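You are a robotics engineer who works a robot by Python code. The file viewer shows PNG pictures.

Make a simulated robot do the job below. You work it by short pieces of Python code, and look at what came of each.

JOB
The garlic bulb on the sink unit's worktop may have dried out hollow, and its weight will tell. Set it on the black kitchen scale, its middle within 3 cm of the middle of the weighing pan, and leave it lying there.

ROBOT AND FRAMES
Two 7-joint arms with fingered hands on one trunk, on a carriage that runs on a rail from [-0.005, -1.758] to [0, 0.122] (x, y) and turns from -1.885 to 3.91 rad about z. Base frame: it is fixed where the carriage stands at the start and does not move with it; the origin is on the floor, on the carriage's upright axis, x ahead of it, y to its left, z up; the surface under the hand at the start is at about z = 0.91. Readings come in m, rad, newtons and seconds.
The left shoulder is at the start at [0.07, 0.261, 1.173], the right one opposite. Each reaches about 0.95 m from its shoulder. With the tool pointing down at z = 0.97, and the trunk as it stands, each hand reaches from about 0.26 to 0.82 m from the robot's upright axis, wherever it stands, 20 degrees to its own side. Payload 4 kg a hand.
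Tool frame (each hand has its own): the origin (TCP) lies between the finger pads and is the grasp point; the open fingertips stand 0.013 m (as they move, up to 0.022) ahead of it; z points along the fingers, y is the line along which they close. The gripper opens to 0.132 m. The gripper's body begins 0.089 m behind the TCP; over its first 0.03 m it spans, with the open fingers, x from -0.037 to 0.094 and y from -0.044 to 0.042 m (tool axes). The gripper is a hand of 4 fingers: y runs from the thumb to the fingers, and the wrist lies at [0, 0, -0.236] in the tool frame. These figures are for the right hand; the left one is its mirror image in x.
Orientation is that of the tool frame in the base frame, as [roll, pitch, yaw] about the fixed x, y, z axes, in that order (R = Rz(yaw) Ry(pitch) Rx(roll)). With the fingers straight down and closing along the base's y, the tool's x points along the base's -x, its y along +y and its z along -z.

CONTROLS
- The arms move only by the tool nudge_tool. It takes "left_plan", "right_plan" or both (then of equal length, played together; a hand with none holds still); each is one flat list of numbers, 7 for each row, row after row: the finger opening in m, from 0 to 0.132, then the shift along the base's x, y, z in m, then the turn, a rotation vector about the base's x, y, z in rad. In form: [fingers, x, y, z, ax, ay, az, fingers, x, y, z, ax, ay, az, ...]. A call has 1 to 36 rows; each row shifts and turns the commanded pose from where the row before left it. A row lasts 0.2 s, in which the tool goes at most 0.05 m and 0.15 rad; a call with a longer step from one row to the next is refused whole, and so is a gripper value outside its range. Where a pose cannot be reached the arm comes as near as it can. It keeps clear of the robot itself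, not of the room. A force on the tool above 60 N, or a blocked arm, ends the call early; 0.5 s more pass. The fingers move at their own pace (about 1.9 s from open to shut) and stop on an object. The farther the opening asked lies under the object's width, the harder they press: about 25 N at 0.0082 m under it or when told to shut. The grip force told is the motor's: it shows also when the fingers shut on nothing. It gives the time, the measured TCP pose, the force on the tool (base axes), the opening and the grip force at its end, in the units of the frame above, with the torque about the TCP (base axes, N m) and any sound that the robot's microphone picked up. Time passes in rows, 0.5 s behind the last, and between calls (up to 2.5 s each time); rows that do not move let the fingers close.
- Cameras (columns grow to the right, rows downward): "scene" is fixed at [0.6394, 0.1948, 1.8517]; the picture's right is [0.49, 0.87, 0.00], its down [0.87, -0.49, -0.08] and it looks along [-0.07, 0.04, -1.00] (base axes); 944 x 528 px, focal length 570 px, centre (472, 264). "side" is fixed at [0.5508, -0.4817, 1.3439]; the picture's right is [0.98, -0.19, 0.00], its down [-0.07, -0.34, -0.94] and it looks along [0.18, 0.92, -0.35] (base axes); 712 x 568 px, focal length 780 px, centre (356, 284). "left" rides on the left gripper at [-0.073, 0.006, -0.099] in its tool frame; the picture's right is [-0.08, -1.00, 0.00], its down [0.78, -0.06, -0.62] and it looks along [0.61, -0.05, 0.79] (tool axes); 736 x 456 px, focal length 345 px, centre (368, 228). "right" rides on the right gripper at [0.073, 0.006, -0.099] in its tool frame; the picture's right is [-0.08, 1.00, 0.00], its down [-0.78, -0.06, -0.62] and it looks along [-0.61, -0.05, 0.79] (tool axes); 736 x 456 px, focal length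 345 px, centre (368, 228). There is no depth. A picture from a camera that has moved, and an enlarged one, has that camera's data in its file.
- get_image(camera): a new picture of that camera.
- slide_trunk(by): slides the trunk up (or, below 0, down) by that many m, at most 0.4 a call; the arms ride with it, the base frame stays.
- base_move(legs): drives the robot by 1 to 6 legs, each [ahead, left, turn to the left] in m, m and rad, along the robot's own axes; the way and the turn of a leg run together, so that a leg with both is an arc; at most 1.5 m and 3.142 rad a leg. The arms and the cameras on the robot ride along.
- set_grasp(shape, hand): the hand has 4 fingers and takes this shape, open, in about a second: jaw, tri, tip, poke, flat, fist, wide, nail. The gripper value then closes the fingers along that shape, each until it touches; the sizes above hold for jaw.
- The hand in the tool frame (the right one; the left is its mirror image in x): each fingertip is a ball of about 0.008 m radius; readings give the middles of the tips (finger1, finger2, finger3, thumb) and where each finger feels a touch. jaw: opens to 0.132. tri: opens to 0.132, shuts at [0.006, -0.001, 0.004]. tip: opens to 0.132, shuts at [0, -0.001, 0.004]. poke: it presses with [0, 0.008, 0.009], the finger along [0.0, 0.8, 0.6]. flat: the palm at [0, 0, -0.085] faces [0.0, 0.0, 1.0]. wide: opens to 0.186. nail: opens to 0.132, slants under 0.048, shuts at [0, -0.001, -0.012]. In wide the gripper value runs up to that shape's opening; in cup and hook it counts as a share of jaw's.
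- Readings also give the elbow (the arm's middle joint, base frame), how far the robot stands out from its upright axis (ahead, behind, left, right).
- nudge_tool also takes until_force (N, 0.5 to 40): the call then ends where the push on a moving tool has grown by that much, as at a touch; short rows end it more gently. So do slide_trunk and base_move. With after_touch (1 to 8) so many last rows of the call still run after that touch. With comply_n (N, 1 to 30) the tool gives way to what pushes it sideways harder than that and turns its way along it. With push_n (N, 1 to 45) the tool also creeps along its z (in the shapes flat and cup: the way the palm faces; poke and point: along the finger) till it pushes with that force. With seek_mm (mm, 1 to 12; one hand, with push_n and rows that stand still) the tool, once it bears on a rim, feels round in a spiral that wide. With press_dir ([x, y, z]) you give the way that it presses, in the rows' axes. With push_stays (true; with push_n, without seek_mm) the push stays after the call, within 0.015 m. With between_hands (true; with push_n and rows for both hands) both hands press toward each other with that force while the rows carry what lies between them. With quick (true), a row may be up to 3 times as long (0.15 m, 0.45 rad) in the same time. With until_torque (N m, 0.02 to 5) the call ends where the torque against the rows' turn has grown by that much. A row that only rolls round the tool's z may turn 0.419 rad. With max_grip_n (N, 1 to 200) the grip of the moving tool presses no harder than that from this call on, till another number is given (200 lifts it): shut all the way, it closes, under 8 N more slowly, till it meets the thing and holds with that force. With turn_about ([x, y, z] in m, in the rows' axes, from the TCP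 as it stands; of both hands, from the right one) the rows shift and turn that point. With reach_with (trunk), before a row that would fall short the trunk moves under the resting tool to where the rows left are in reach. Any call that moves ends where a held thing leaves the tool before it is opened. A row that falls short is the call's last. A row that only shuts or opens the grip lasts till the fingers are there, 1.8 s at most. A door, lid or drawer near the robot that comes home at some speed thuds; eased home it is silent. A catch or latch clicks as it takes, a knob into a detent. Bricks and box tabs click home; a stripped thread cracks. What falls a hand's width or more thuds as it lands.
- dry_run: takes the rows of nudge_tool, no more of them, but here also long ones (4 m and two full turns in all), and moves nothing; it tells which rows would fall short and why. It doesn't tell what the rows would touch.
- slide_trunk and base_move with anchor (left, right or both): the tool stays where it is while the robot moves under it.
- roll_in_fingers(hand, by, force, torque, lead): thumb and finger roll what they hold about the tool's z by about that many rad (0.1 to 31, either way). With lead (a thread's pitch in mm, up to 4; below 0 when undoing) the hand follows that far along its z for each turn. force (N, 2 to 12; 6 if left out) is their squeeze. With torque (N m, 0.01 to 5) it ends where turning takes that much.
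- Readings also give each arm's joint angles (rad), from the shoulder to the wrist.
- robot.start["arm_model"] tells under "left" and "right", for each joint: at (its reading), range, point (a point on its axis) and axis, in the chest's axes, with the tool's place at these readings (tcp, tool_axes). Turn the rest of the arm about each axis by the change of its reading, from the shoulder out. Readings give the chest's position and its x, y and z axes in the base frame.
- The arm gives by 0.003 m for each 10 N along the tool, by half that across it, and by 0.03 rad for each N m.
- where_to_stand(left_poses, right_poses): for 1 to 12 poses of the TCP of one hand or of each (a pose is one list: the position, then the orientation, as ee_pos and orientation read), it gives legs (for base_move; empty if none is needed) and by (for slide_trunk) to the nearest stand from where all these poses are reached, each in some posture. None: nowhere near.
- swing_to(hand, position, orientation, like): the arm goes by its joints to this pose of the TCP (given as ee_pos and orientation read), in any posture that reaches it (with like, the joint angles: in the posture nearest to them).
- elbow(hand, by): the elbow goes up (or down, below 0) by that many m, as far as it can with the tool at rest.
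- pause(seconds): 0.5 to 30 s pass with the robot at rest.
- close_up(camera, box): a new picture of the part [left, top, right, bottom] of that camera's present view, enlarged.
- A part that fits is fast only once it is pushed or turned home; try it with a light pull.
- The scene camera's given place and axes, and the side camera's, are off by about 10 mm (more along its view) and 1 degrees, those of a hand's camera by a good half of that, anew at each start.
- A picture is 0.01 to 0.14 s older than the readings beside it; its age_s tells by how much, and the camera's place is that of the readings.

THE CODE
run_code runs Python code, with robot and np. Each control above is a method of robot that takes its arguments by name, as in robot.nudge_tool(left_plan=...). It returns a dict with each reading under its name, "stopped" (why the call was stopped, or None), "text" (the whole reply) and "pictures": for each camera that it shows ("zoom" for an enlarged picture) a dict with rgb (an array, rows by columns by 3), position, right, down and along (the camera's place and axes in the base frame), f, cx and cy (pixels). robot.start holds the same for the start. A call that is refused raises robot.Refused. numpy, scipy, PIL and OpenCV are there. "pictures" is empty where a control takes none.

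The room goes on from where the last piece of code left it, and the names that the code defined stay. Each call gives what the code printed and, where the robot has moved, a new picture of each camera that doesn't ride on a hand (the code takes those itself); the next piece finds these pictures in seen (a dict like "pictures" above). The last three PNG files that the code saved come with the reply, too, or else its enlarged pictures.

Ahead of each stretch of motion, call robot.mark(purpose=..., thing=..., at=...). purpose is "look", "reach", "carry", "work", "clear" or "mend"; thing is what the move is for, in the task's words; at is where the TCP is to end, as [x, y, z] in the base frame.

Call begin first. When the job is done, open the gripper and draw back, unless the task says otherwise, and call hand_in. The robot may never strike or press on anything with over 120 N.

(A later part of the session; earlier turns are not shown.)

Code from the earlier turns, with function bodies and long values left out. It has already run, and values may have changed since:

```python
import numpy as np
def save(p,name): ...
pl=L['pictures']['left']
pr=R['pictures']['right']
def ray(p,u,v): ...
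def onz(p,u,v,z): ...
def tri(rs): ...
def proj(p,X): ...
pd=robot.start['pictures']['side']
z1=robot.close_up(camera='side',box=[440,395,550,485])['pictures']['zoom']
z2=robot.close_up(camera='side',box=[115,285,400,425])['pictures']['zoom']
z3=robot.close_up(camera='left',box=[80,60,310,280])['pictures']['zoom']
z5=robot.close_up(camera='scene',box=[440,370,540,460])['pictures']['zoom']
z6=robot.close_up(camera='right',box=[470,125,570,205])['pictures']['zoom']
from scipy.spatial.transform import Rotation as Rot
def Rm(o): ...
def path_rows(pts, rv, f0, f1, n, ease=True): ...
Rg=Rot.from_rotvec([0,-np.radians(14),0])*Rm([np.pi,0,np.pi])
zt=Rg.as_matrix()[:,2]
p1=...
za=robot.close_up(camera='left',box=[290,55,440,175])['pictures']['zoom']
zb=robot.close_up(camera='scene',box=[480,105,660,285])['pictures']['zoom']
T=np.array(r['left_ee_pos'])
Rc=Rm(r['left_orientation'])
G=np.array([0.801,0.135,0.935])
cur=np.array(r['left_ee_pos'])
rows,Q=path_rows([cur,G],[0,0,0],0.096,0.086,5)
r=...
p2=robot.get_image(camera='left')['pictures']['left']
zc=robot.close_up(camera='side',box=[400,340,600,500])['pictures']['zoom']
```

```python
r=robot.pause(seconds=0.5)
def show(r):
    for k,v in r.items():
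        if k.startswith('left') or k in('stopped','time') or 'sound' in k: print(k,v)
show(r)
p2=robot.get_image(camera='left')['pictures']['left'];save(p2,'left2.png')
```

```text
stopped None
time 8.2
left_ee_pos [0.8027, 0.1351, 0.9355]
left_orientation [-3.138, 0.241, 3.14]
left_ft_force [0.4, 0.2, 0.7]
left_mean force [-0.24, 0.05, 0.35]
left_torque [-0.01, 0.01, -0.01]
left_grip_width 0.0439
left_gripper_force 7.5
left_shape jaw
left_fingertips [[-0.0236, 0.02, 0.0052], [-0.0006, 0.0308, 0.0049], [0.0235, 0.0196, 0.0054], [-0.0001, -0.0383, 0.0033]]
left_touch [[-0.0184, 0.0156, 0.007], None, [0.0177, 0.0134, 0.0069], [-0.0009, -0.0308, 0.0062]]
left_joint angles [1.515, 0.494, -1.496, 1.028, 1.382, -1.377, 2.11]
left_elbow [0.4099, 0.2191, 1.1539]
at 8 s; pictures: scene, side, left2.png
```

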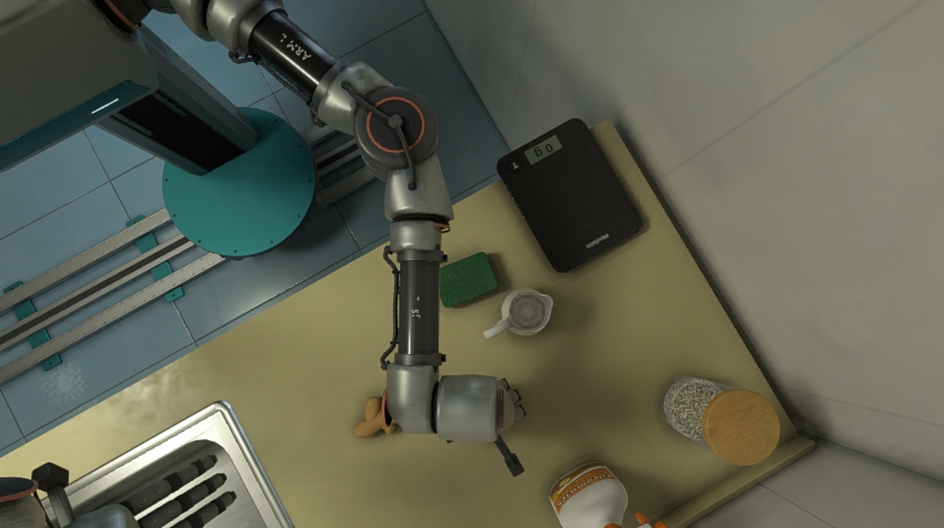

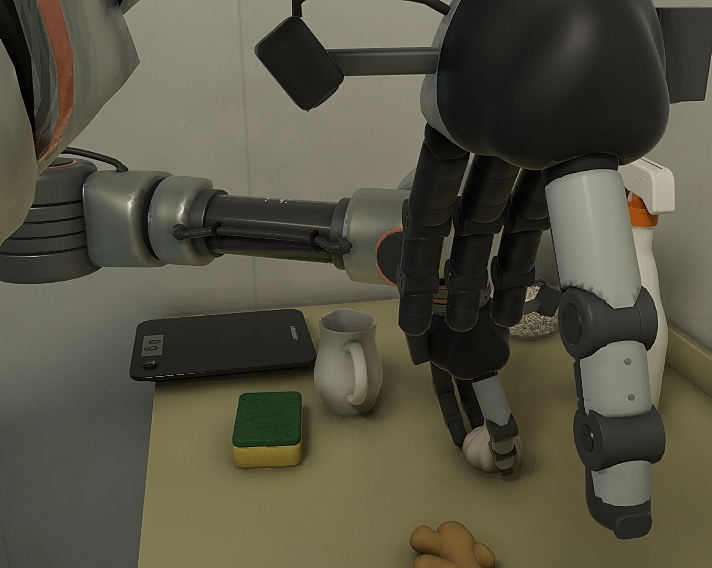

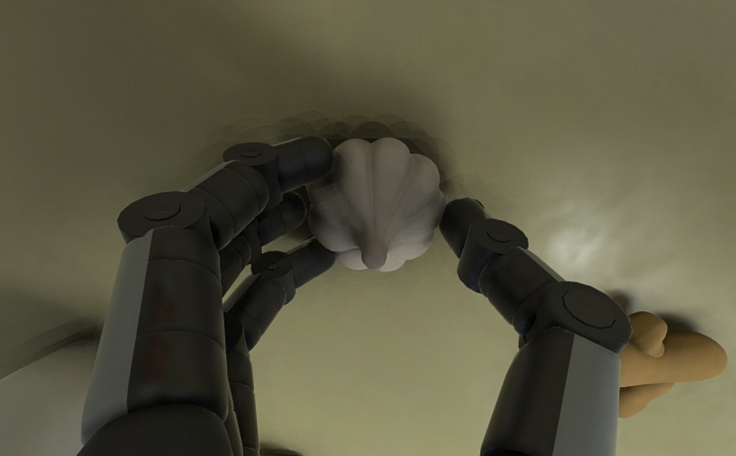

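```python
print('scale centre by scene',onz(zb,470,265,0.935))
P0=np.array(r['left_ee_pos'])
PL=np.array([0.566,0.432,0.960])
P3=PL+[0,0,0.018]
rows,Q=path_rows([P0,P0+[-0.01,0,0.21],P3+[0.01,-0.01,0.19],P3],[0,0,0],0,0,17)
for q in Q:
    dh=np.hypot(q[0]-0.69,q[1]-0.262)
    print(q.round(3),'gap to jug sideways %.3f, above rim %.3f'%(dh-0.055-0.06,q[2]-0.027-1.02))
print(np.linalg.norm(np.diff(Q,axis=0),axis=1).max())
d=robot.dry_run(left_plan=rows);print(d['text'])
ok=all((np.hypot(q[0]-0.69,q[1]-0.262)-0.115>0.025) or (q[2]-1.047>0.025) for q in Q)
print(ok)
if ok and 'every row is in reach' in d['text']:
    robot.mark(purpose='carry',thing='garlic bulb',at=PL.tolist())
    r=robot.nudge_tool(left_plan=rows)
    show(r)
    p3=robot.get_image(camera='left')['pictures']['left'];save(p3,'left3.png')
    zc=robot.close_up(camera='side',box=[115,250,335,410])['pictures']['zoom'];save(zc,'zc.png')
```

```text
scale centre by scene [0.55695933 0.42308256 0.935     ]
[0.803 0.135 0.936] gap to jug sideways 0.055, above rim -0.112
[0.802 0.136 0.95 ] gap to jug sideways 0.054, above rim -0.097
[0.799 0.138 0.969] gap to jug sideways 0.050, above rim -0.078
[0.794 0.143 0.993] gap to jug sideways 0.043, above rim -0.054
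[0.784 0.154 1.02 ] gap to jug sideways 0.028, above rim -0.027
[0.77  0.171 1.047] gap to jug sideways 0.006, above rim 0.000
[0.751 0.195 1.071] gap to jug sideways -0.024, above rim 0.024
[0.728 0.223 1.09 ] gap to jug sideways -0.060, above rim 0.043
[0.703 0.256 1.102] gap to jug sideways -0.100, above rim 0.055
[0.677 0.289 1.108] gap to jug sideways -0.085, above rim 0.061
[0.651 0.323 1.106] gap to jug sideways -0.042, above rim 0.059
[0.626 0.355 1.096] gap to jug sideways -0.002, above rim 0.049
[0.605 0.383 1.08 ] gap to jug sideways 0.033, above rim 0.033
[0.588 0.404 1.059] gap to jug sideways 0.060, above rim 0.012
[0.577 0.419 1.034] gap to jug sideways 0.078, above rim -0.013
[0.57  0.427 1.011] gap to jug sideways 0.089, above rim -0.036
[0.567 0.431 0.992] gap to jug sideways 0.094, above rim -0.055
[0.566 0.432 0.978] gap to jug sideways 0.095, above rim -0.069
0.043310229343048706
every row is in reach
left fingertips at the last pose, as now bent (base frame): [[0.59, 0.451, 0.979], [0.567, 0.461, 0.973], [0.545, 0.45, 0.967], [0.567, 0.393, 0.975]]
False
at 8 s; pictures: scene, side
```

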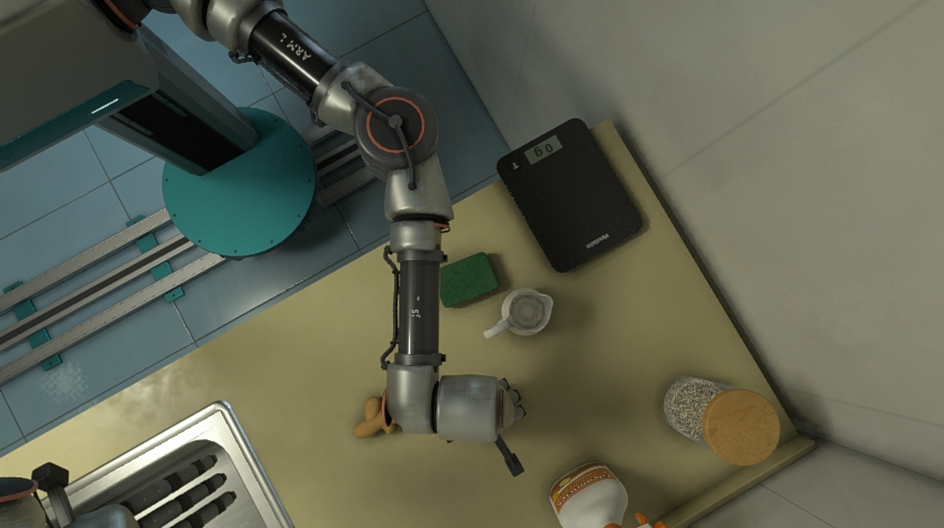

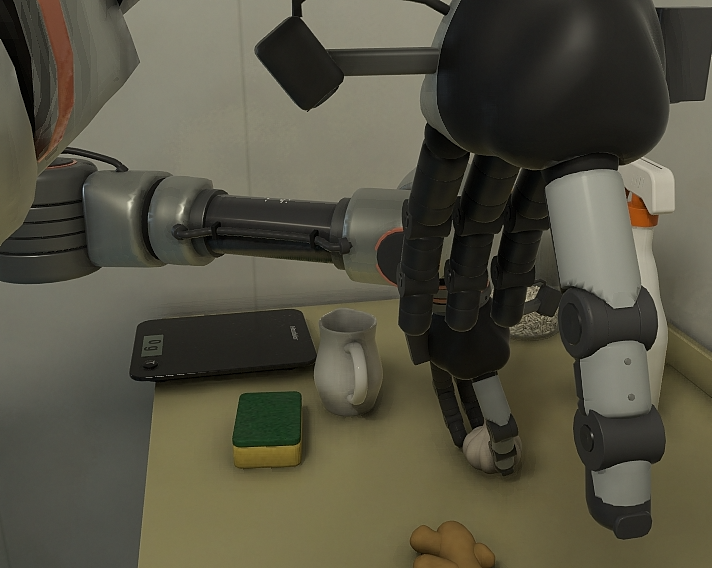

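```python
rows,Q=path_rows([P0,P0+[0,0,0.17],P0+[-0.02,0.02,0.25],P3+[0.01,-0.01,0.17],P3],[0,0,0],0,0,18)
for q in Q:
    dh=np.hypot(q[0]-0.69,q[1]-0.262)
    print(q.round(3),'side %.3f, above %.3f'%(dh-0.115,q[2]-1.047))
print(np.linalg.norm(np.diff(Q,axis=0),axis=1).max())
d=robot.dry_run(left_plan=rows);print(d['text'])
ok=all((np.hypot(q[0]-0.69,q[1]-0.262)-0.115>0.022) or (q[2]-1.047>0.022) for q in Q)
print(ok)
if ok and 'every row is in reach' in d['text']:
    robot.mark(purpose='carry',thing='garlic bulb',at=PL.tolist())
    r=robot.nudge_tool(left_plan=rows)
    show(r)
    p3=robot.get_image(camera='left')['pictures']['left'];save(p3,'left3.png')
    zc=robot.close_up(camera='side',box=[115,250,335,410])['pictures']['zoom'];save(zc,'zc.png')
```

```text
[0.803 0.135 0.936] side 0.055, above -0.111
[0.803 0.135 0.95 ] side 0.055, above -0.097
[0.802 0.136 0.97 ] side 0.054, above -0.077
[0.801 0.137 0.995] side 0.052, above -0.052
[0.798 0.14  1.025] side 0.048, above -0.022
[0.791 0.149 1.058] side 0.037, above 0.011
[0.778 0.165 1.089] side 0.016, above 0.042
[0.757 0.191 1.113] side -0.018, above 0.066
[0.731 0.224 1.126] side -0.059, above 0.079
[0.704 0.258 1.129] side -0.101, above 0.082
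[0.677 0.293 1.125] side -0.082, above 0.078
[0.651 0.325 1.114] side -0.040, above 0.067
[0.627 0.355 1.099] side -0.002, above 0.052
[0.607 0.381 1.079] side 0.031, above 0.032
[0.59  0.402 1.057] side 0.057, above 0.010
[0.578 0.417 1.033] side 0.076, above -0.014
[0.571 0.426 1.011] side 0.088, above -0.036
[0.567 0.43  0.992] side 0.093, above -0.055
[0.566 0.432 0.978] side 0.095, above -0.069
0.044159013213285116
every row is in reach
left fingertips at the last pose, as now bent (base frame): [[0.59, 0.451, 0.979], [0.567, 0.461, 0.973], [0.545, 0.45, 0.967], [0.567, 0.393, 0.975]]
True
stopped stopped in row 4 (left hand): the held thing left the tool; the commanded pose is now the measured one
time 9.3
left_ee_pos [0.8037, 0.1339, 0.9655]
left_orientation [-3.138, 0.241, 3.14]
left_ft_force [0.1, -0.2, -1.0]
left_torque [-0.03, 0.03, -0.01]
left_grip_width 0.0209
left_gripper_force 0.0
left_shape jaw
left_fingertips [[-0.0236, 0.0116, 0.0053], [-0.0001, 0.0194, 0.0055], [0.0226, 0.0097, 0.006], [0.0, -0.0254, 0.0037]]
left_joint angles [1.546, 0.49, -1.461, 1.025, 1.382, -1.431, 2.103]
left_elbow [0.4155, 0.2181, 1.1666]
left joints allow a turn about the tool's z of [5.061, -0.873]
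at 10 s; pictures: scene, side, left3.png, zc.png
```

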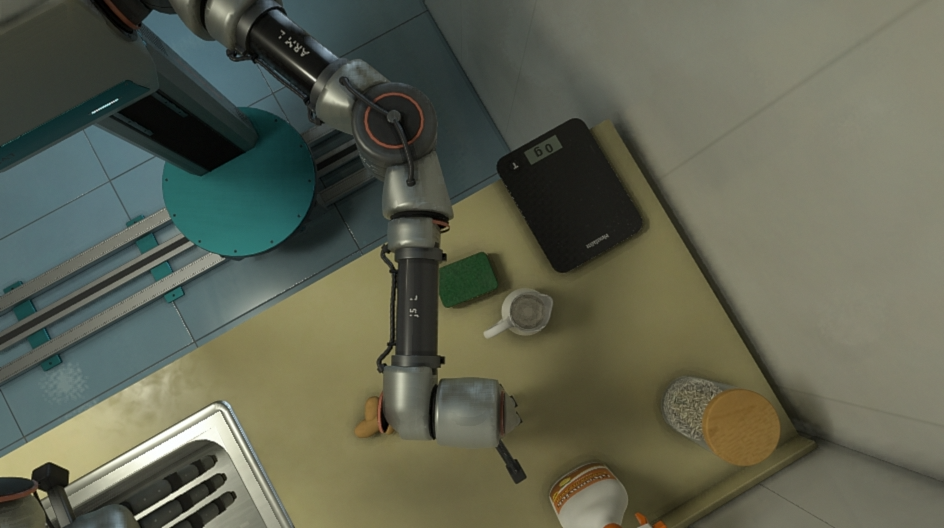

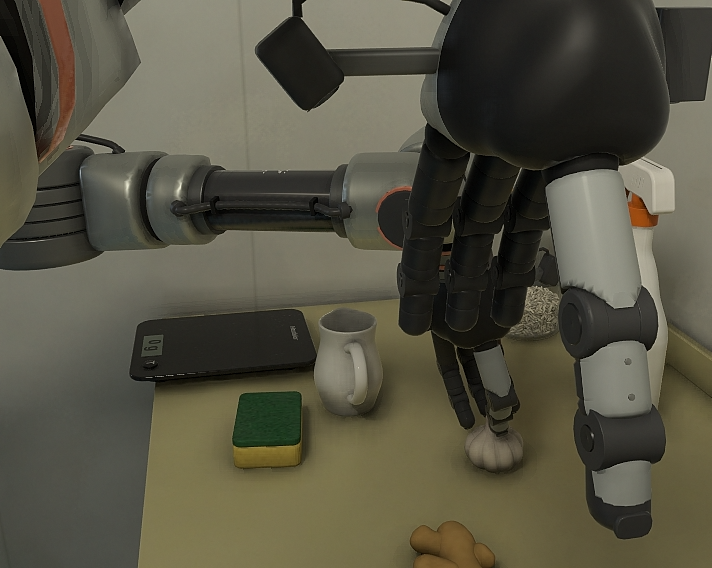

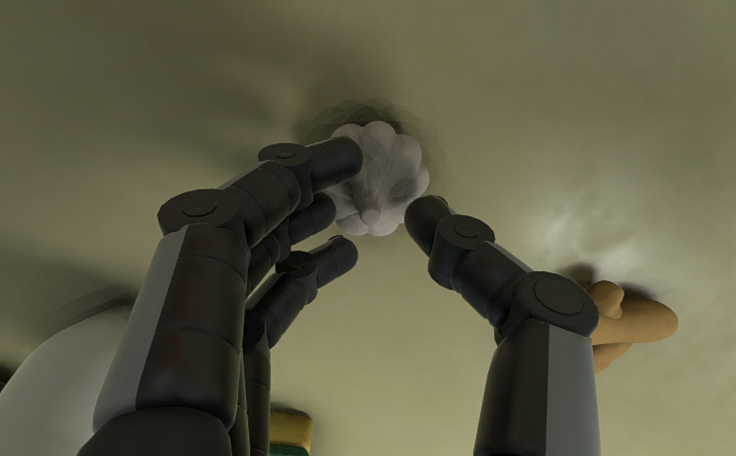

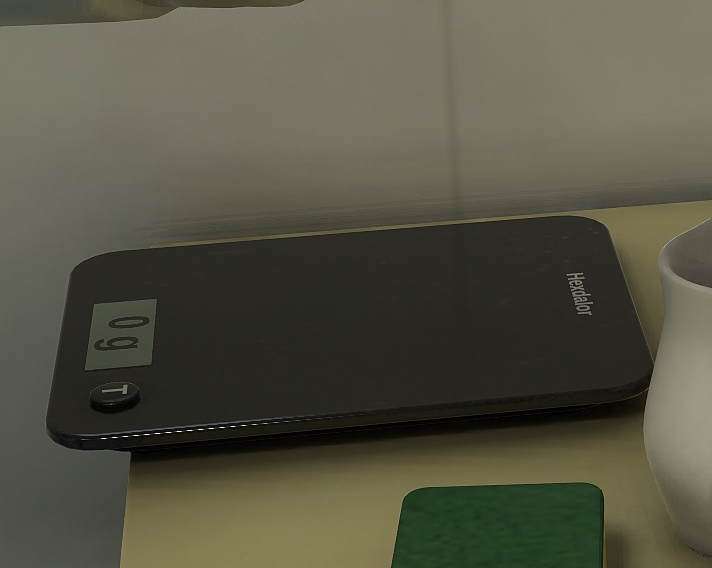

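```python
p4=robot.get_image(camera='left')['pictures']['left'];save(p4,'left4.png')
zc=robot.close_up(camera='side',box=[430,380,560,484])['pictures']['zoom'];save(zc,'zc.png')
zr=robot.get_image(camera='right')['pictures']['right'];save(zr,'zr.png')
print({a:b for a,b in p4.items() if a!='rgb'})
cur=np.array(r['left_ee_pos']);Rc=Rm(r['left_orientation'])
for tilt in (0,2,4,6,8):
    Rn=Rot.from_rotvec([0,-np.radians(tilt),0])*Rm([np.pi,0,np.pi])
    rv=(Rn*Rc.inv()).as_rotvec()
    d=robot.dry_run(left_plan=[0.09,0,0,0,*rv, 0.09,0,0,-0.04,0,0,0, 0,0,0,0.06,0,0,0])
    print(tilt,d['text'])
```

```text
{'position': array([0.8504, 0.1407, 1.079 ]), 'right': array([ 0.0731, -0.9971,  0.0233]), 'down': array([-0.9099, -0.0571,  0.4108]), 'along': array([-0.4082, -0.0512, -0.9114]), 'f': 344.7, 'cx': 368.0, 'cy': 228.0, 'age_s': 0.039}
0 left hand would fall short: row 1, 2, 3 (row 1: the arm is stretched; short by 0.0 m and 0.07 rad; no clear posture reaches the last pose from here; it does with the tool turned by [0.367, -0.367, 0.0] rad about the base axes; with reach_with the robot looks for a place from which the rows are in reach)
left fingertips at the last pose, as now bent (base frame): [[0.825, 0.139, 0.981], [0.802, 0.144, 0.98], [0.779, 0.139, 0.98], [0.802, 0.117, 0.982]]
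2 left hand would fall short: row 2, 3 (row 2: the arm is stretched; short by 0.03 m and 0.017 rad; no clear posture reaches the last pose from here; it does with the tool turned by [0.0, -0.262, 0.0] rad about the base axes; with reach_with the robot looks for a place from which the rows are in reach)
left fingertips at the last pose, as now bent (base frame): [[0.825, 0.139, 0.982], [0.803, 0.144, 0.98], [0.78, 0.139, 0.979], [0.802, 0.117, 0.982]]
4 every row is in reach
left fingertips at the last pose, as now bent (base frame): [[0.826, 0.139, 0.983], [0.803, 0.144, 0.98], [0.78, 0.139, 0.978], [0.803, 0.117, 0.982]]
6 every row is in reach
left fingertips at the last pose, as now bent (base frame): [[0.826, 0.139, 0.984], [0.803, 0.144, 0.98], [0.78, 0.139, 0.978], [0.803, 0.117, 0.982]]
8 every row is in reach
left fingertips at the last pose, as now bent (base frame): [[0.826, 0.139, 0.984], [0.803, 0.144, 0.98], [0.78, 0.139, 0.977], [0.803, 0.117, 0.982]]
at 10 s; pictures: scene, side, left4.png, zc.png, zr.png
```

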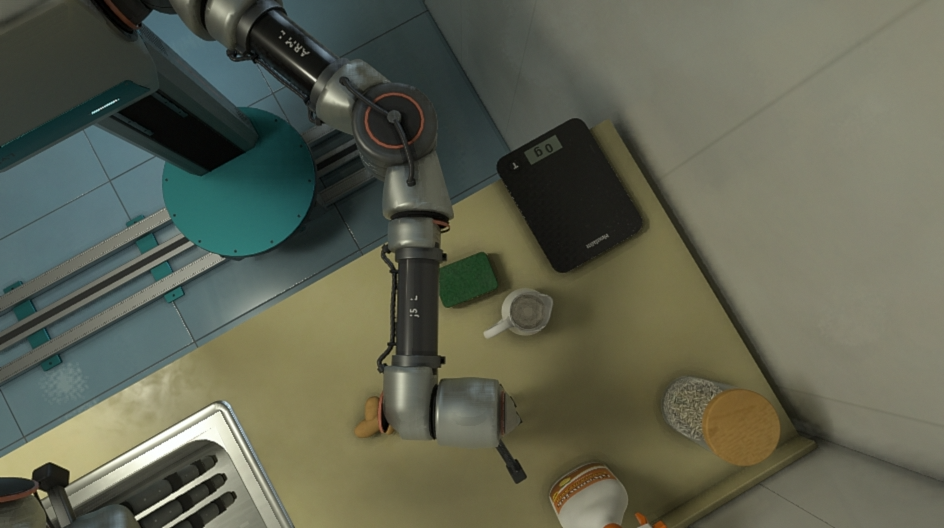

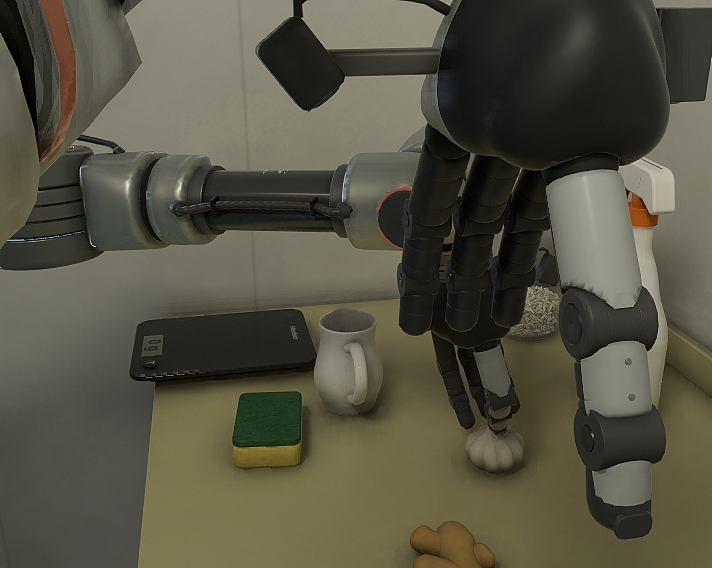

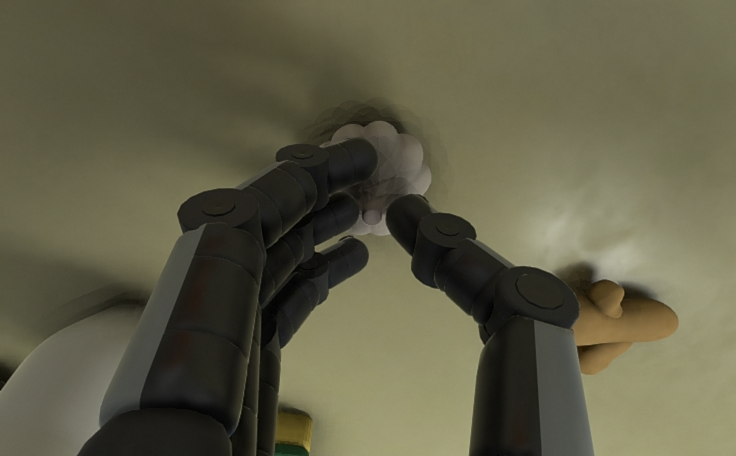

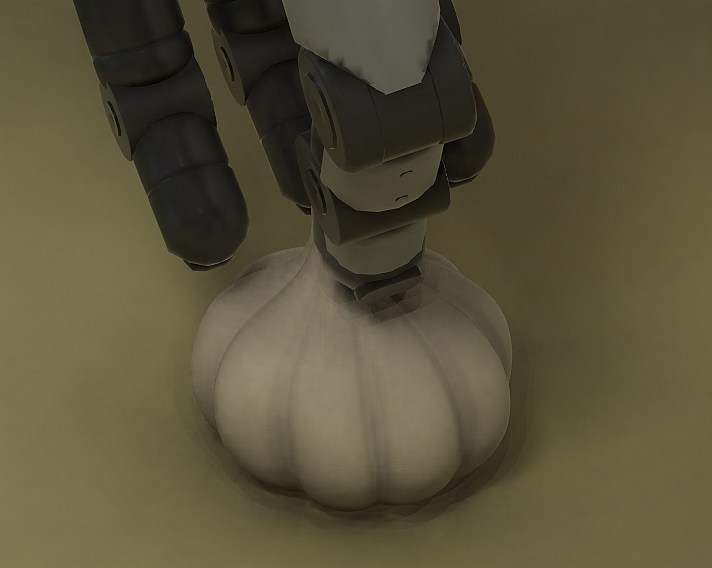

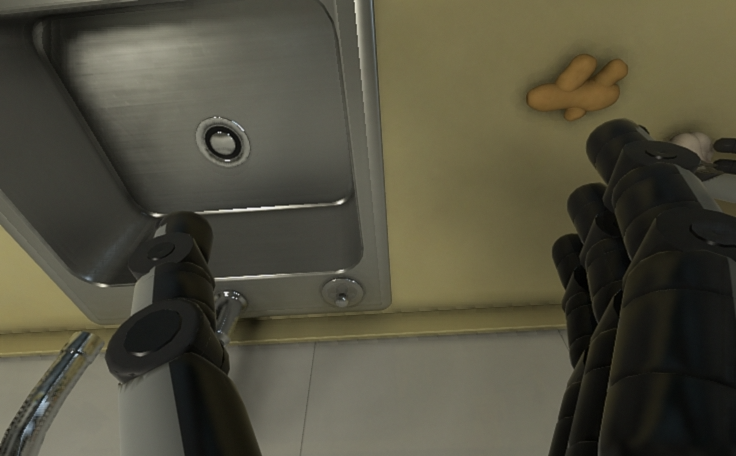

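```python
print(onz(p3,376,178,0.928),onz(zc,352,380,0.931),tri([ray(p3,376,178),ray(zc,352,380)]))
gc=onz(p3,376,178,0.929)
Rn=Rot.from_rotvec([0,-np.radians(6),0])*Rm([np.pi,0,np.pi])
rv=(Rn*Rc.inv()).as_rotvec()
G=np.array([gc[0]-0.001,gc[1]+0.003,0.926]);print(G)
robot.mark(purpose='mend',thing='garlic bulb',at=G.tolist())
sh=G-cur
rows=[]
n=6
zs=[0,0,0,-0.002,-0.008,-0.014]
for i in range(n):
    rows+=[0.088,sh[0]/n,sh[1]/n,zs[i],*(rv/n)]
r=robot.nudge_tool(left_plan=[float(x) for x in rows])
show(r)
if r['stopped'] is None and r['left_grip_width']>0.075:
    r=robot.nudge_tool(left_plan=[0.088,0,0,-0.008,0,0,0, 0.088,0,0,-0.004,0,0,0, 0.088,0,0,-0.003,0,0,0, 0.088,0,0,-0.003,0,0,0,0.088,0,0,-0.003,0,0,0,0.088,0,0,-0.003,0,0,0, 0.088,0,0,0.0015,0,0,0],until_force=2.5,after_touch=1)
    show(r)
p5=robot.get_image(camera='left')['pictures']['left'];save(p5,'left5.png')
zc=robot.close_up(camera='side',box=[430,390,560,494])['pictures']['zoom'];save(zc,'zc.png')
```

```text
[0.80811254 0.13039024 0.928     ] [0.80775656 0.12927593 0.931     ] (array([0.80851215, 0.1306145 , 0.92999673]), [0.0002, 0.0002])
[0.80739542 0.13345856 0.926     ]
stopped None
time 11.7
left_ee_pos [0.805, 0.1346, 0.9412]
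left_orientation [-3.14, 0.109, 3.14]
left_ft_force [-0.1, -0.5, 0.2]
left_torque [-0.02, -0.01, -0.04]
left_grip_width 0.085
left_gripper_force 0.0
left_shape jaw
left_fingertips [[-0.0225, 0.0519, 0.0056], [0.0007, 0.0512, 0.0054], [0.0232, 0.0522, 0.005], [0.0003, -0.0526, 0.003]]
left_joint angles [1.546, 0.29, -1.464, 0.614, 1.442, -1.506, 1.892]
left_elbow [0.4346, 0.1477, 1.1637]
left joints allow a turn about the tool's z of [4.887, -1.047]
stopped None
time 13.8
left_ee_pos [0.8045, 0.133, 0.9274]
left_orientation [3.142, 0.109, 3.14]
left_ft_force [0.2, -0.9, 0.0]
left_torque [0.01, 0.02, 0.0]
left_grip_width 0.0881
left_gripper_force 0.1
left_shape jaw
left_fingertips [[-0.0225, 0.0519, 0.0056], [0.0007, 0.0512, 0.0054], [0.023, 0.0523, 0.0063], [0.0003, -0.0526, 0.003]]
left_joint angles [1.525, 0.284, -1.459, 0.606, 1.429, -1.489, 1.888]
left_elbow [0.4349, 0.1446, 1.1579]
left joints allow a turn about the tool's z of [4.887, -1.047]
at 14 s; pictures: scene, side, left5.png, zc.png
```

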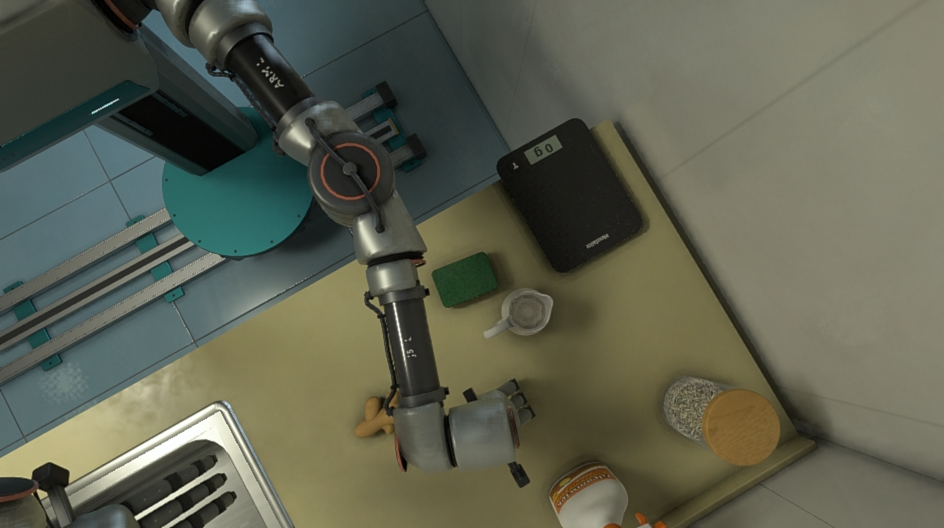

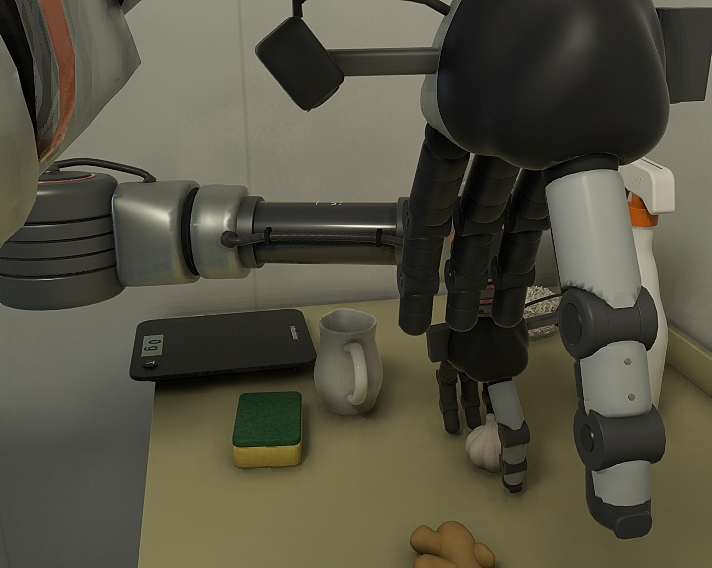

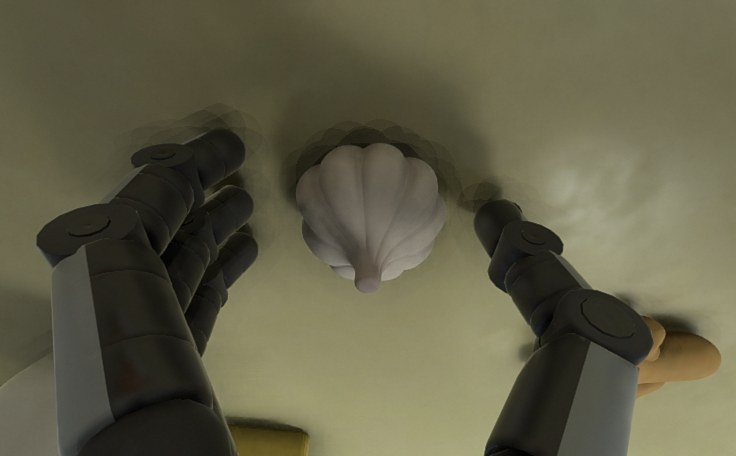

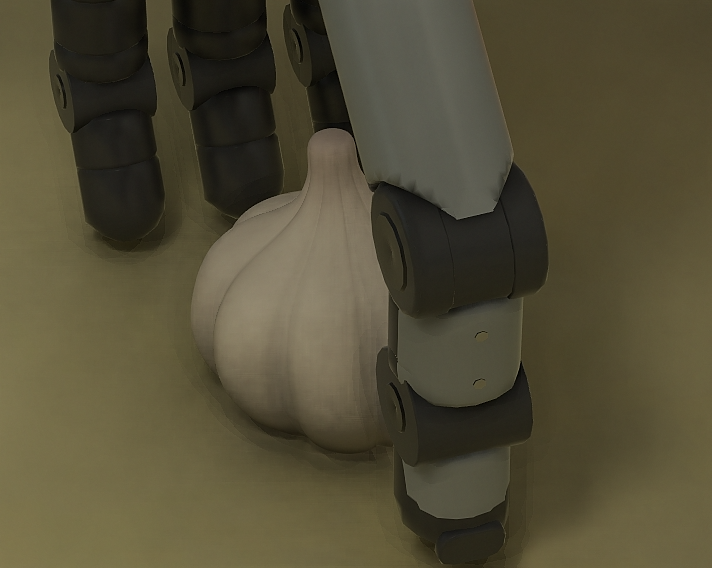

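```python
print(r['text'][:600])
T=np.array(r['left_ee_pos']);Rc=Rm(r['left_orientation'])
gnow=onz(p5,370.5,212,0.929);print('garlic',gnow,'in tool',Rc.inv().apply(gnow-T))
for t in r['left_fingertips']: print((T+Rc.apply(t)).round(4))
```

```text
time: 13.8
left_ee_pos: [0.8045, 0.133, 0.9274]
left_orientation: [3.142, 0.109, 3.14]
left_ft_force: [0.2, -0.9, 0.0]
left_torque: [0.01, 0.02, 0.0]
left_grip_width: 0.0881
left_gripper_force: 0.1
left_shape: jaw
left_fingertips: [[-0.0225, 0.0519, 0.0056], [0.0007, 0.0512, 0.0054], [0.023, 0.0523, 0.0063], [0.0003, -0.0526, 0.003]]
left_joint angles: [1.525, 0.284, -1.459, 0.606, 1.429, -1.489, 1.888]
left_elbow: [0.4349, 0.1446, 1.1579]
right_ee_pos: [0.6693, -0.2228, 1.1983]
right_orientation: [3.14, 0.0, -3.141]
right_ft_force: [0.2, -0.8, 0.7]
right_torque: [0.01, 0.01, 0.0]
right_grip_w
garlic [0.81069795 0.13280108 0.929     ] in tool [-0.00633553 -0.00018942 -0.00091615]
[0.8276 0.1849 0.9243]
[0.8045 0.1842 0.9219]
[0.7824 0.1853 0.9186]
[0.8044 0.0804 0.9244]
at 14 s; pictures: none, as the robot has not moved
```

```python
rows=[0.07,0.0035,0,0,0,0,0, 0,0,0,0,0,0,0, 0,0,0,0,0,0,0, 0,0,0,0,0,0,0]
d=robot.dry_run(left_plan=rows);print(d['text'])
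if 'every row is in reach' in d['text']:
    r=robot.nudge_tool(left_plan=rows,max_grip_n=12)
    show(r)
    T=np.array(r['left_ee_pos']);Rc=Rm(r['left_orientation'])
    for t,c in zip(r['left_fingertips'],r.get('left_touch',[None]*4)):
        if c is None: print((T+Rc.apply(t)).round(4),None);continue
        nrm=Rc.apply(np.array(c)-t);print((T+Rc.apply(t)).round(4),(nrm/np.linalg.norm(nrm)).round(2))
    p6=robot.get_image(camera='left')['pictures']['left'];save(p6,'left6.png')
    zc=robot.close_up(camera='side',box=[430,390,560,494])['pictures']['zoom'];save(zc,'zc.png')
```

```text
every row is in reach
left fingertips at the last pose, as now bent (base frame): [[0.833, 0.185, 0.924], [0.81, 0.185, 0.922], [0.787, 0.186, 0.919], [0.81, 0.081, 0.925]]
stopped None
time 16.5
left_ee_pos [0.8088, 0.1339, 0.9284]
left_orientation [3.142, 0.109, 3.14]
left_ft_force [-0.2, -0.7, -0.3]
left_mean force [0.01, 0.11, 0.27]
left_torque [-0.02, 0.0, 0.03]
left_grip_width 0.0474
left_gripper_force 11.7
left_shape jaw
left_fingertips [[-0.0227, 0.0201, 0.0059], [0.0004, 0.0312, 0.0058], [0.0231, 0.0237, 0.006], [-0.0004, -0.0415, 0.0036]]
left_touch [[-0.0183, 0.016, 0.0046], None, [0.0183, 0.0186, 0.0043], [-0.0011, -0.0322, 0.0029]]
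left_joint angles [1.531, 0.236, -1.461, 0.503, 1.436, -1.48, 1.834]
left_elbow [0.4385, 0.1266, 1.159]
left joints allow a turn about the tool's z of [4.712, -1.222]
[0.832 0.154 0.925] [-0.73 -0.67  0.13]
[0.8091 0.1651 0.9226] None
[0.7865 0.1576 0.9199] [ 0.64 -0.71  0.31]
[0.8095 0.0924 0.9249] [0.07 0.99 0.08]
at 16 s; pictures: scene, side, left6.png, zc.png
```

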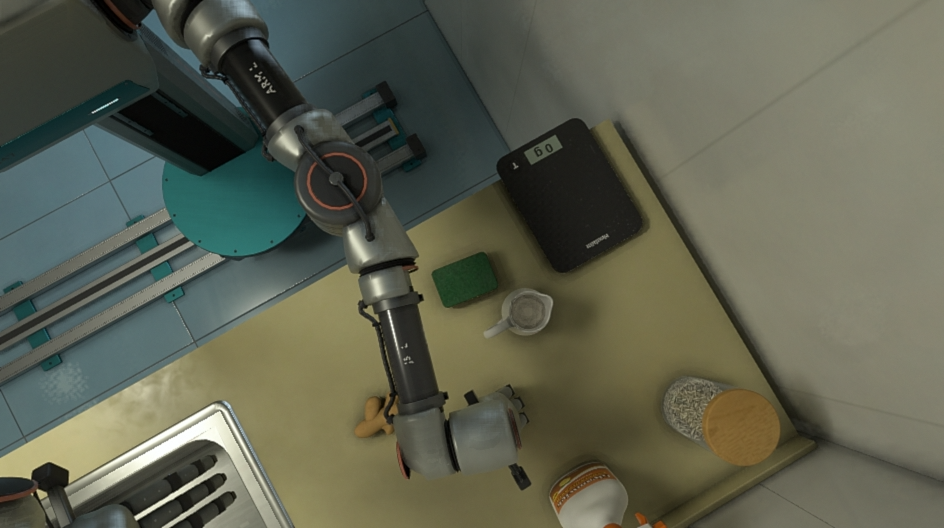

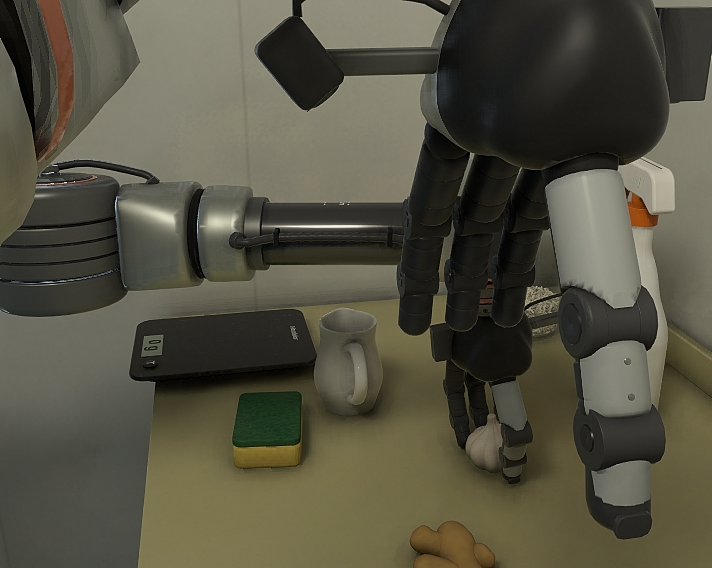

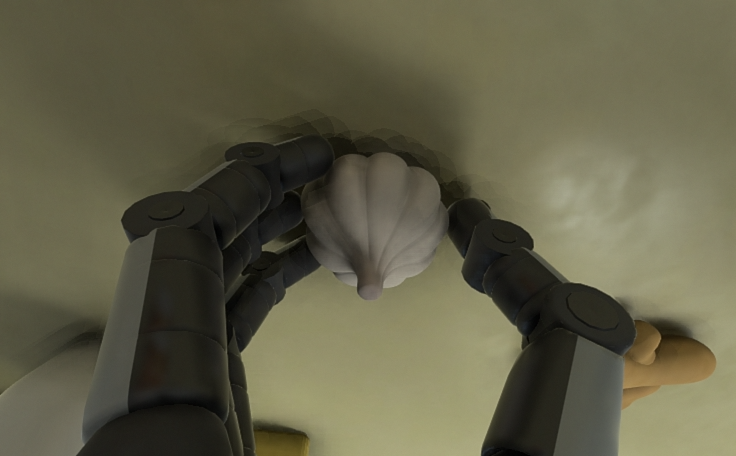

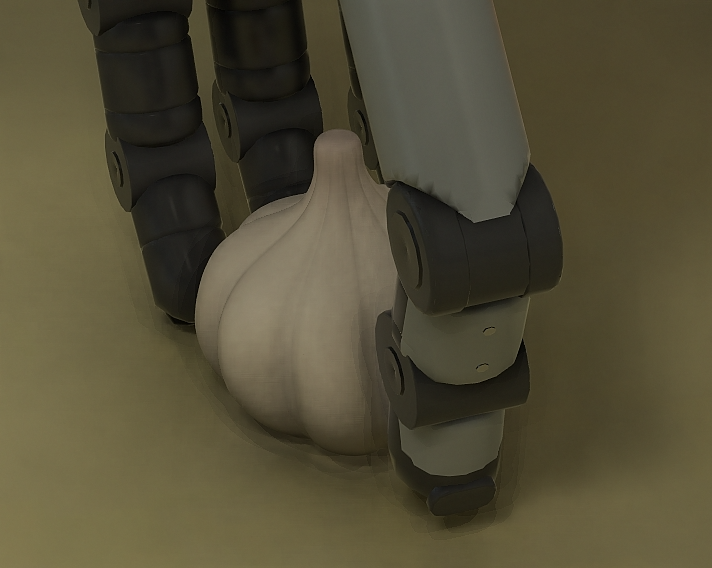

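```python
P0=np.array(r['left_ee_pos'])
PL=np.array([0.567,0.432,0.953]);P3=PL+[0,0,0.016]
rows,Q=path_rows([P0+[-0.001,0,0.012],P0+[-0.012,0,0.17],P0+[-0.03,0.01,0.25],P3+[0.01,-0.01,0.18],P3],[0,0,0],0,0,19)
rows=[0,0,0,0.004,0,0,0, 0,-0.001,0,0.008,0,0,0]+rows
for q in Q:
    dh=np.hypot(q[0]-0.69,q[1]-0.262)
    print(q.round(3),'side %.3f, above %.3f'%(dh-0.115,q[2]-1.042))
d=robot.dry_run(left_plan=rows);print(d['text'])
ok=all((np.hypot(q[0]-0.69,q[1]-0.262)-0.115>0.022) or (q[2]-1.042>0.022) for q in Q)
print(ok)
if ok and 'every row is in reach' in d['text']:
    robot.mark(purpose='carry',thing='garlic bulb',at=PL.tolist())
    r=robot.nudge_tool(left_plan=rows)
    show(r)
    p7=robot.get_image(camera='left')['pictures']['left'];save(p7,'left7.png')
    zc=robot.close_up(camera='side',box=[115,250,335,410])['pictures']['zoom'];save(zc,'zc.png')
```

```text
[0.808 0.134 0.94 ] side 0.059, above -0.102
[0.807 0.134 0.954] side 0.058, above -0.088
[0.805 0.134 0.972] side 0.057, above -0.070
[0.803 0.135 0.995] side 0.055, above -0.047
[0.799 0.138 1.022] side 0.050, above -0.020
[0.791 0.145 1.052] side 0.040, above 0.010
[0.778 0.159 1.081] side 0.021, above 0.039
[0.759 0.181 1.105] side -0.009, above 0.063
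[0.735 0.21  1.119] side -0.046, above 0.077
[0.71  0.243 1.124] side -0.087, above 0.082
[0.685 0.276 1.123] side -0.100, above 0.081
[0.66  0.308 1.115] side -0.060, above 0.073
[0.638 0.338 1.103] side -0.022, above 0.061
[0.617 0.366 1.086] side 0.012, above 0.044
[0.6   0.389 1.066] side 0.041, above 0.024
[0.586 0.407 1.044] side 0.063, above 0.002
[0.577 0.42  1.021] side 0.079, above -0.021
[0.571 0.427 1.   ] side 0.088, above -0.042
[0.568 0.431 0.982] side 0.093, above -0.060
[0.567 0.432 0.969] side 0.095, above -0.073
every row is in reach
left fingertips at the last pose, as now bent (base frame): [[0.591, 0.453, 0.965], [0.568, 0.463, 0.963], [0.545, 0.455, 0.96], [0.568, 0.391, 0.966]]
True
stopped None
time 21.1
left_ee_pos [0.567, 0.4311, 0.9687]
left_orientation [3.142, 0.109, 3.14]
left_ft_force [0.6, 0.1, -0.7]
left_torque [-0.03, -0.01, 0.0]
left_grip_width 0.0431
left_gripper_force 12.4
left_shape jaw
left_fingertips [[-0.0235, 0.0186, 0.0055], [0.0002, 0.031, 0.0056], [0.0225, 0.0199, 0.0046], [0.0004, -0.0373, 0.0034]]
left_touch [[-0.0187, 0.0156, 0.0041], [-0.0009, 0.0229, 0.0047], [0.0178, 0.0172, 0.002], [0.0012, -0.0311, 0.0023]]
left_joint angles [1.485, 1.299, -1.377, 1.557, 1.518, -1.578, 1.822]
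left_elbow [0.2007, 0.4223, 1.1651]
left joints allow a turn about the tool's z of [4.712, -1.047]
at 21 s; pictures: scene, side, left7.png, zc.png
```

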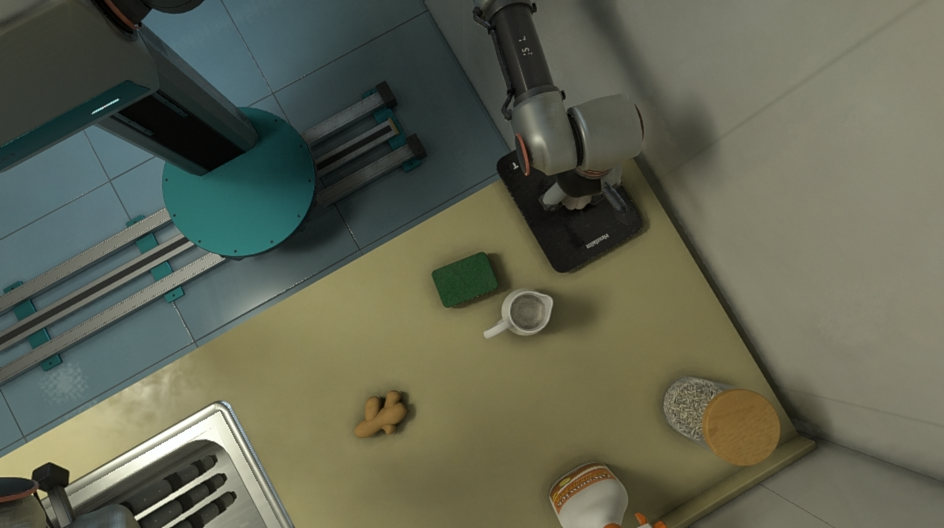

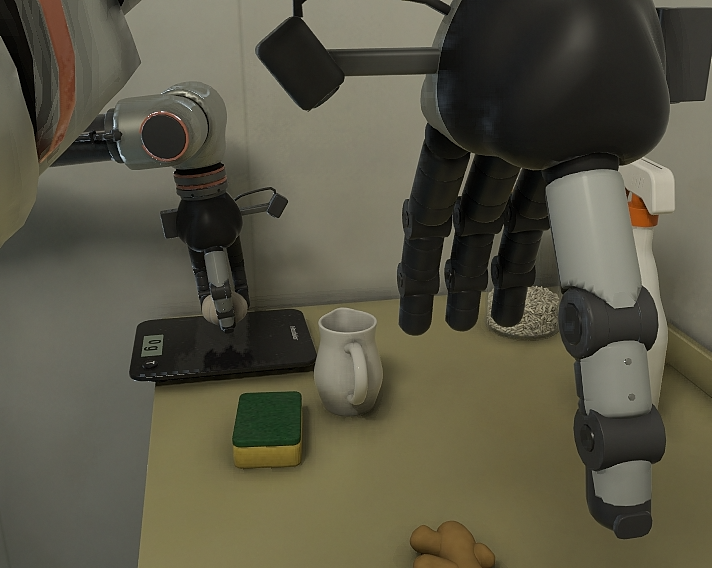

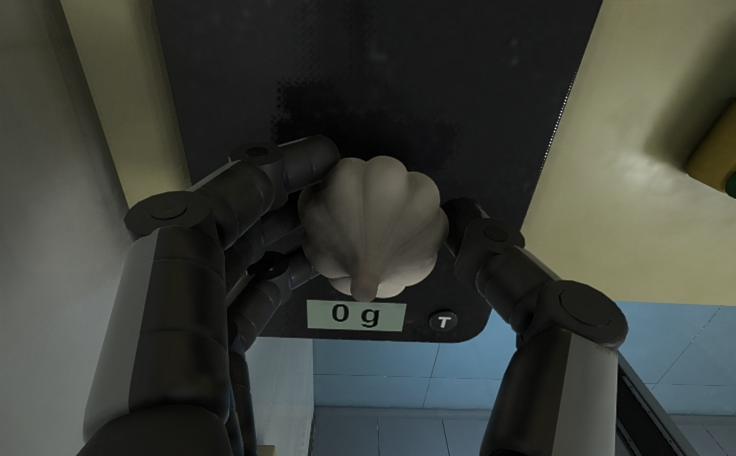

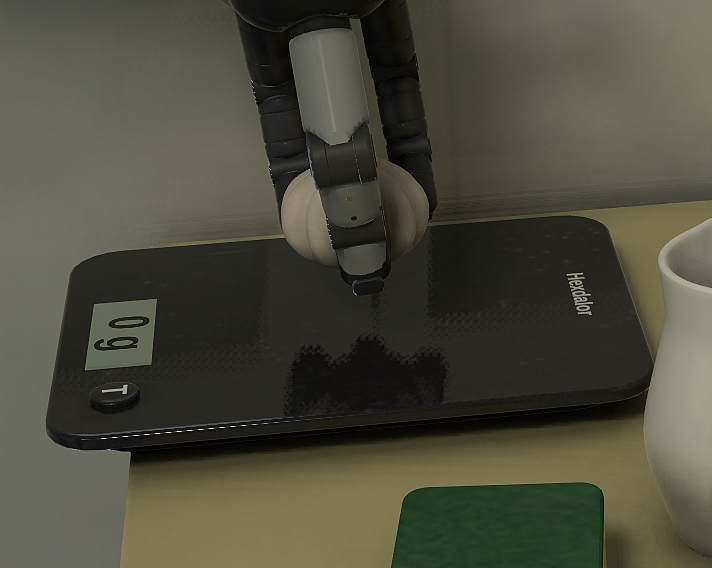

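```python
print('T',tri([ray(p7,444,322),ray(z3,510,396),ray(z2,88,303),ray(zb,311,178)]))
zs_=0.932
e=[onz(p7,u,v,zs_).round(4) for u,v in [(152,0),(190,185),(603,0),(520,235),(350,340)]];print(e)
print('pan mid y',(e[0][1]+e[1][1]+e[2][1]+e[3][1])/4,'garlic',tri([ray(p7,374,226),ray(zc,355,213)]))
ymid=(e[0][1]+e[1][1]+e[2][1]+e[3][1])/4
g=tri([ray(p7,374,226),ray(zc,355,213)])[0]
if abs(g[1]-ymid)<0.008 and abs(g[0]-0.567)<0.008:
    rows=[0,0,0,-0.006,0,0,0, 0,0,0,-0.005,0,0,0]+[0,0,0,-0.003,0,0,0]*6
    r=robot.nudge_tool(left_plan=rows,until_force=2.0)
    show(r)
    p8=robot.get_image(camera='left')['pictures']['left'];save(p8,'left8.png')
    zc2=robot.close_up(camera='side',box=[115,250,335,410])['pictures']['zoom'];save(zc2,'zc.png')
```

```text
T (array([0.47414197, 0.37564452, 0.93160609]), [0.005, 0.0014, 0.0048, 0.0059])
[array([0.6296, 0.5089, 0.932 ]), array([0.5601, 0.5095, 0.932 ]), array([0.6414, 0.354 , 0.932 ]), array([0.5443, 0.3528, 0.932 ]), array([0.4623, 0.4329, 0.932 ])]
pan mid y 0.43129999999999996 garlic (array([0.56763528, 0.42907826, 0.97569079]), [0.003, 0.003])
stopped stopped in row 8 (left hand): the force on the tool changed by as much as was asked; the commanded pose now lies on the row's line, as far along as the tool got
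time 23.2
left_ee_pos [0.5675, 0.4311, 0.9456]
left_orientation [3.14, 0.108, 3.14]
left_ft_force [0.5, -1.2, 0.1]
left_torque [0.02, 0.02, 0.0]
left_grip_width 0.0428
left_gripper_force 12.0
left_shape jaw
left_fingertips [[-0.0235, 0.0186, 0.0055], [0.0002, 0.031, 0.0056], [0.0225, 0.0199, 0.0046], [-0.0006, -0.0363, 0.0028]]
left_touch [[-0.0189, 0.015, 0.0043], [-0.0011, 0.0243, 0.0041], [0.0208, 0.018, 0.0056], [0.0016, -0.0319, 0.0023]]
left_joint angles [1.471, 1.3, -1.428, 1.559, 1.517, -1.515, 1.824]
left_elbow [0.1991, 0.4185, 1.1648]
left joints allow a turn about the tool's z of [4.712, -1.047]
at 23 s; pictures: scene, side, left8.png, zc.png
```

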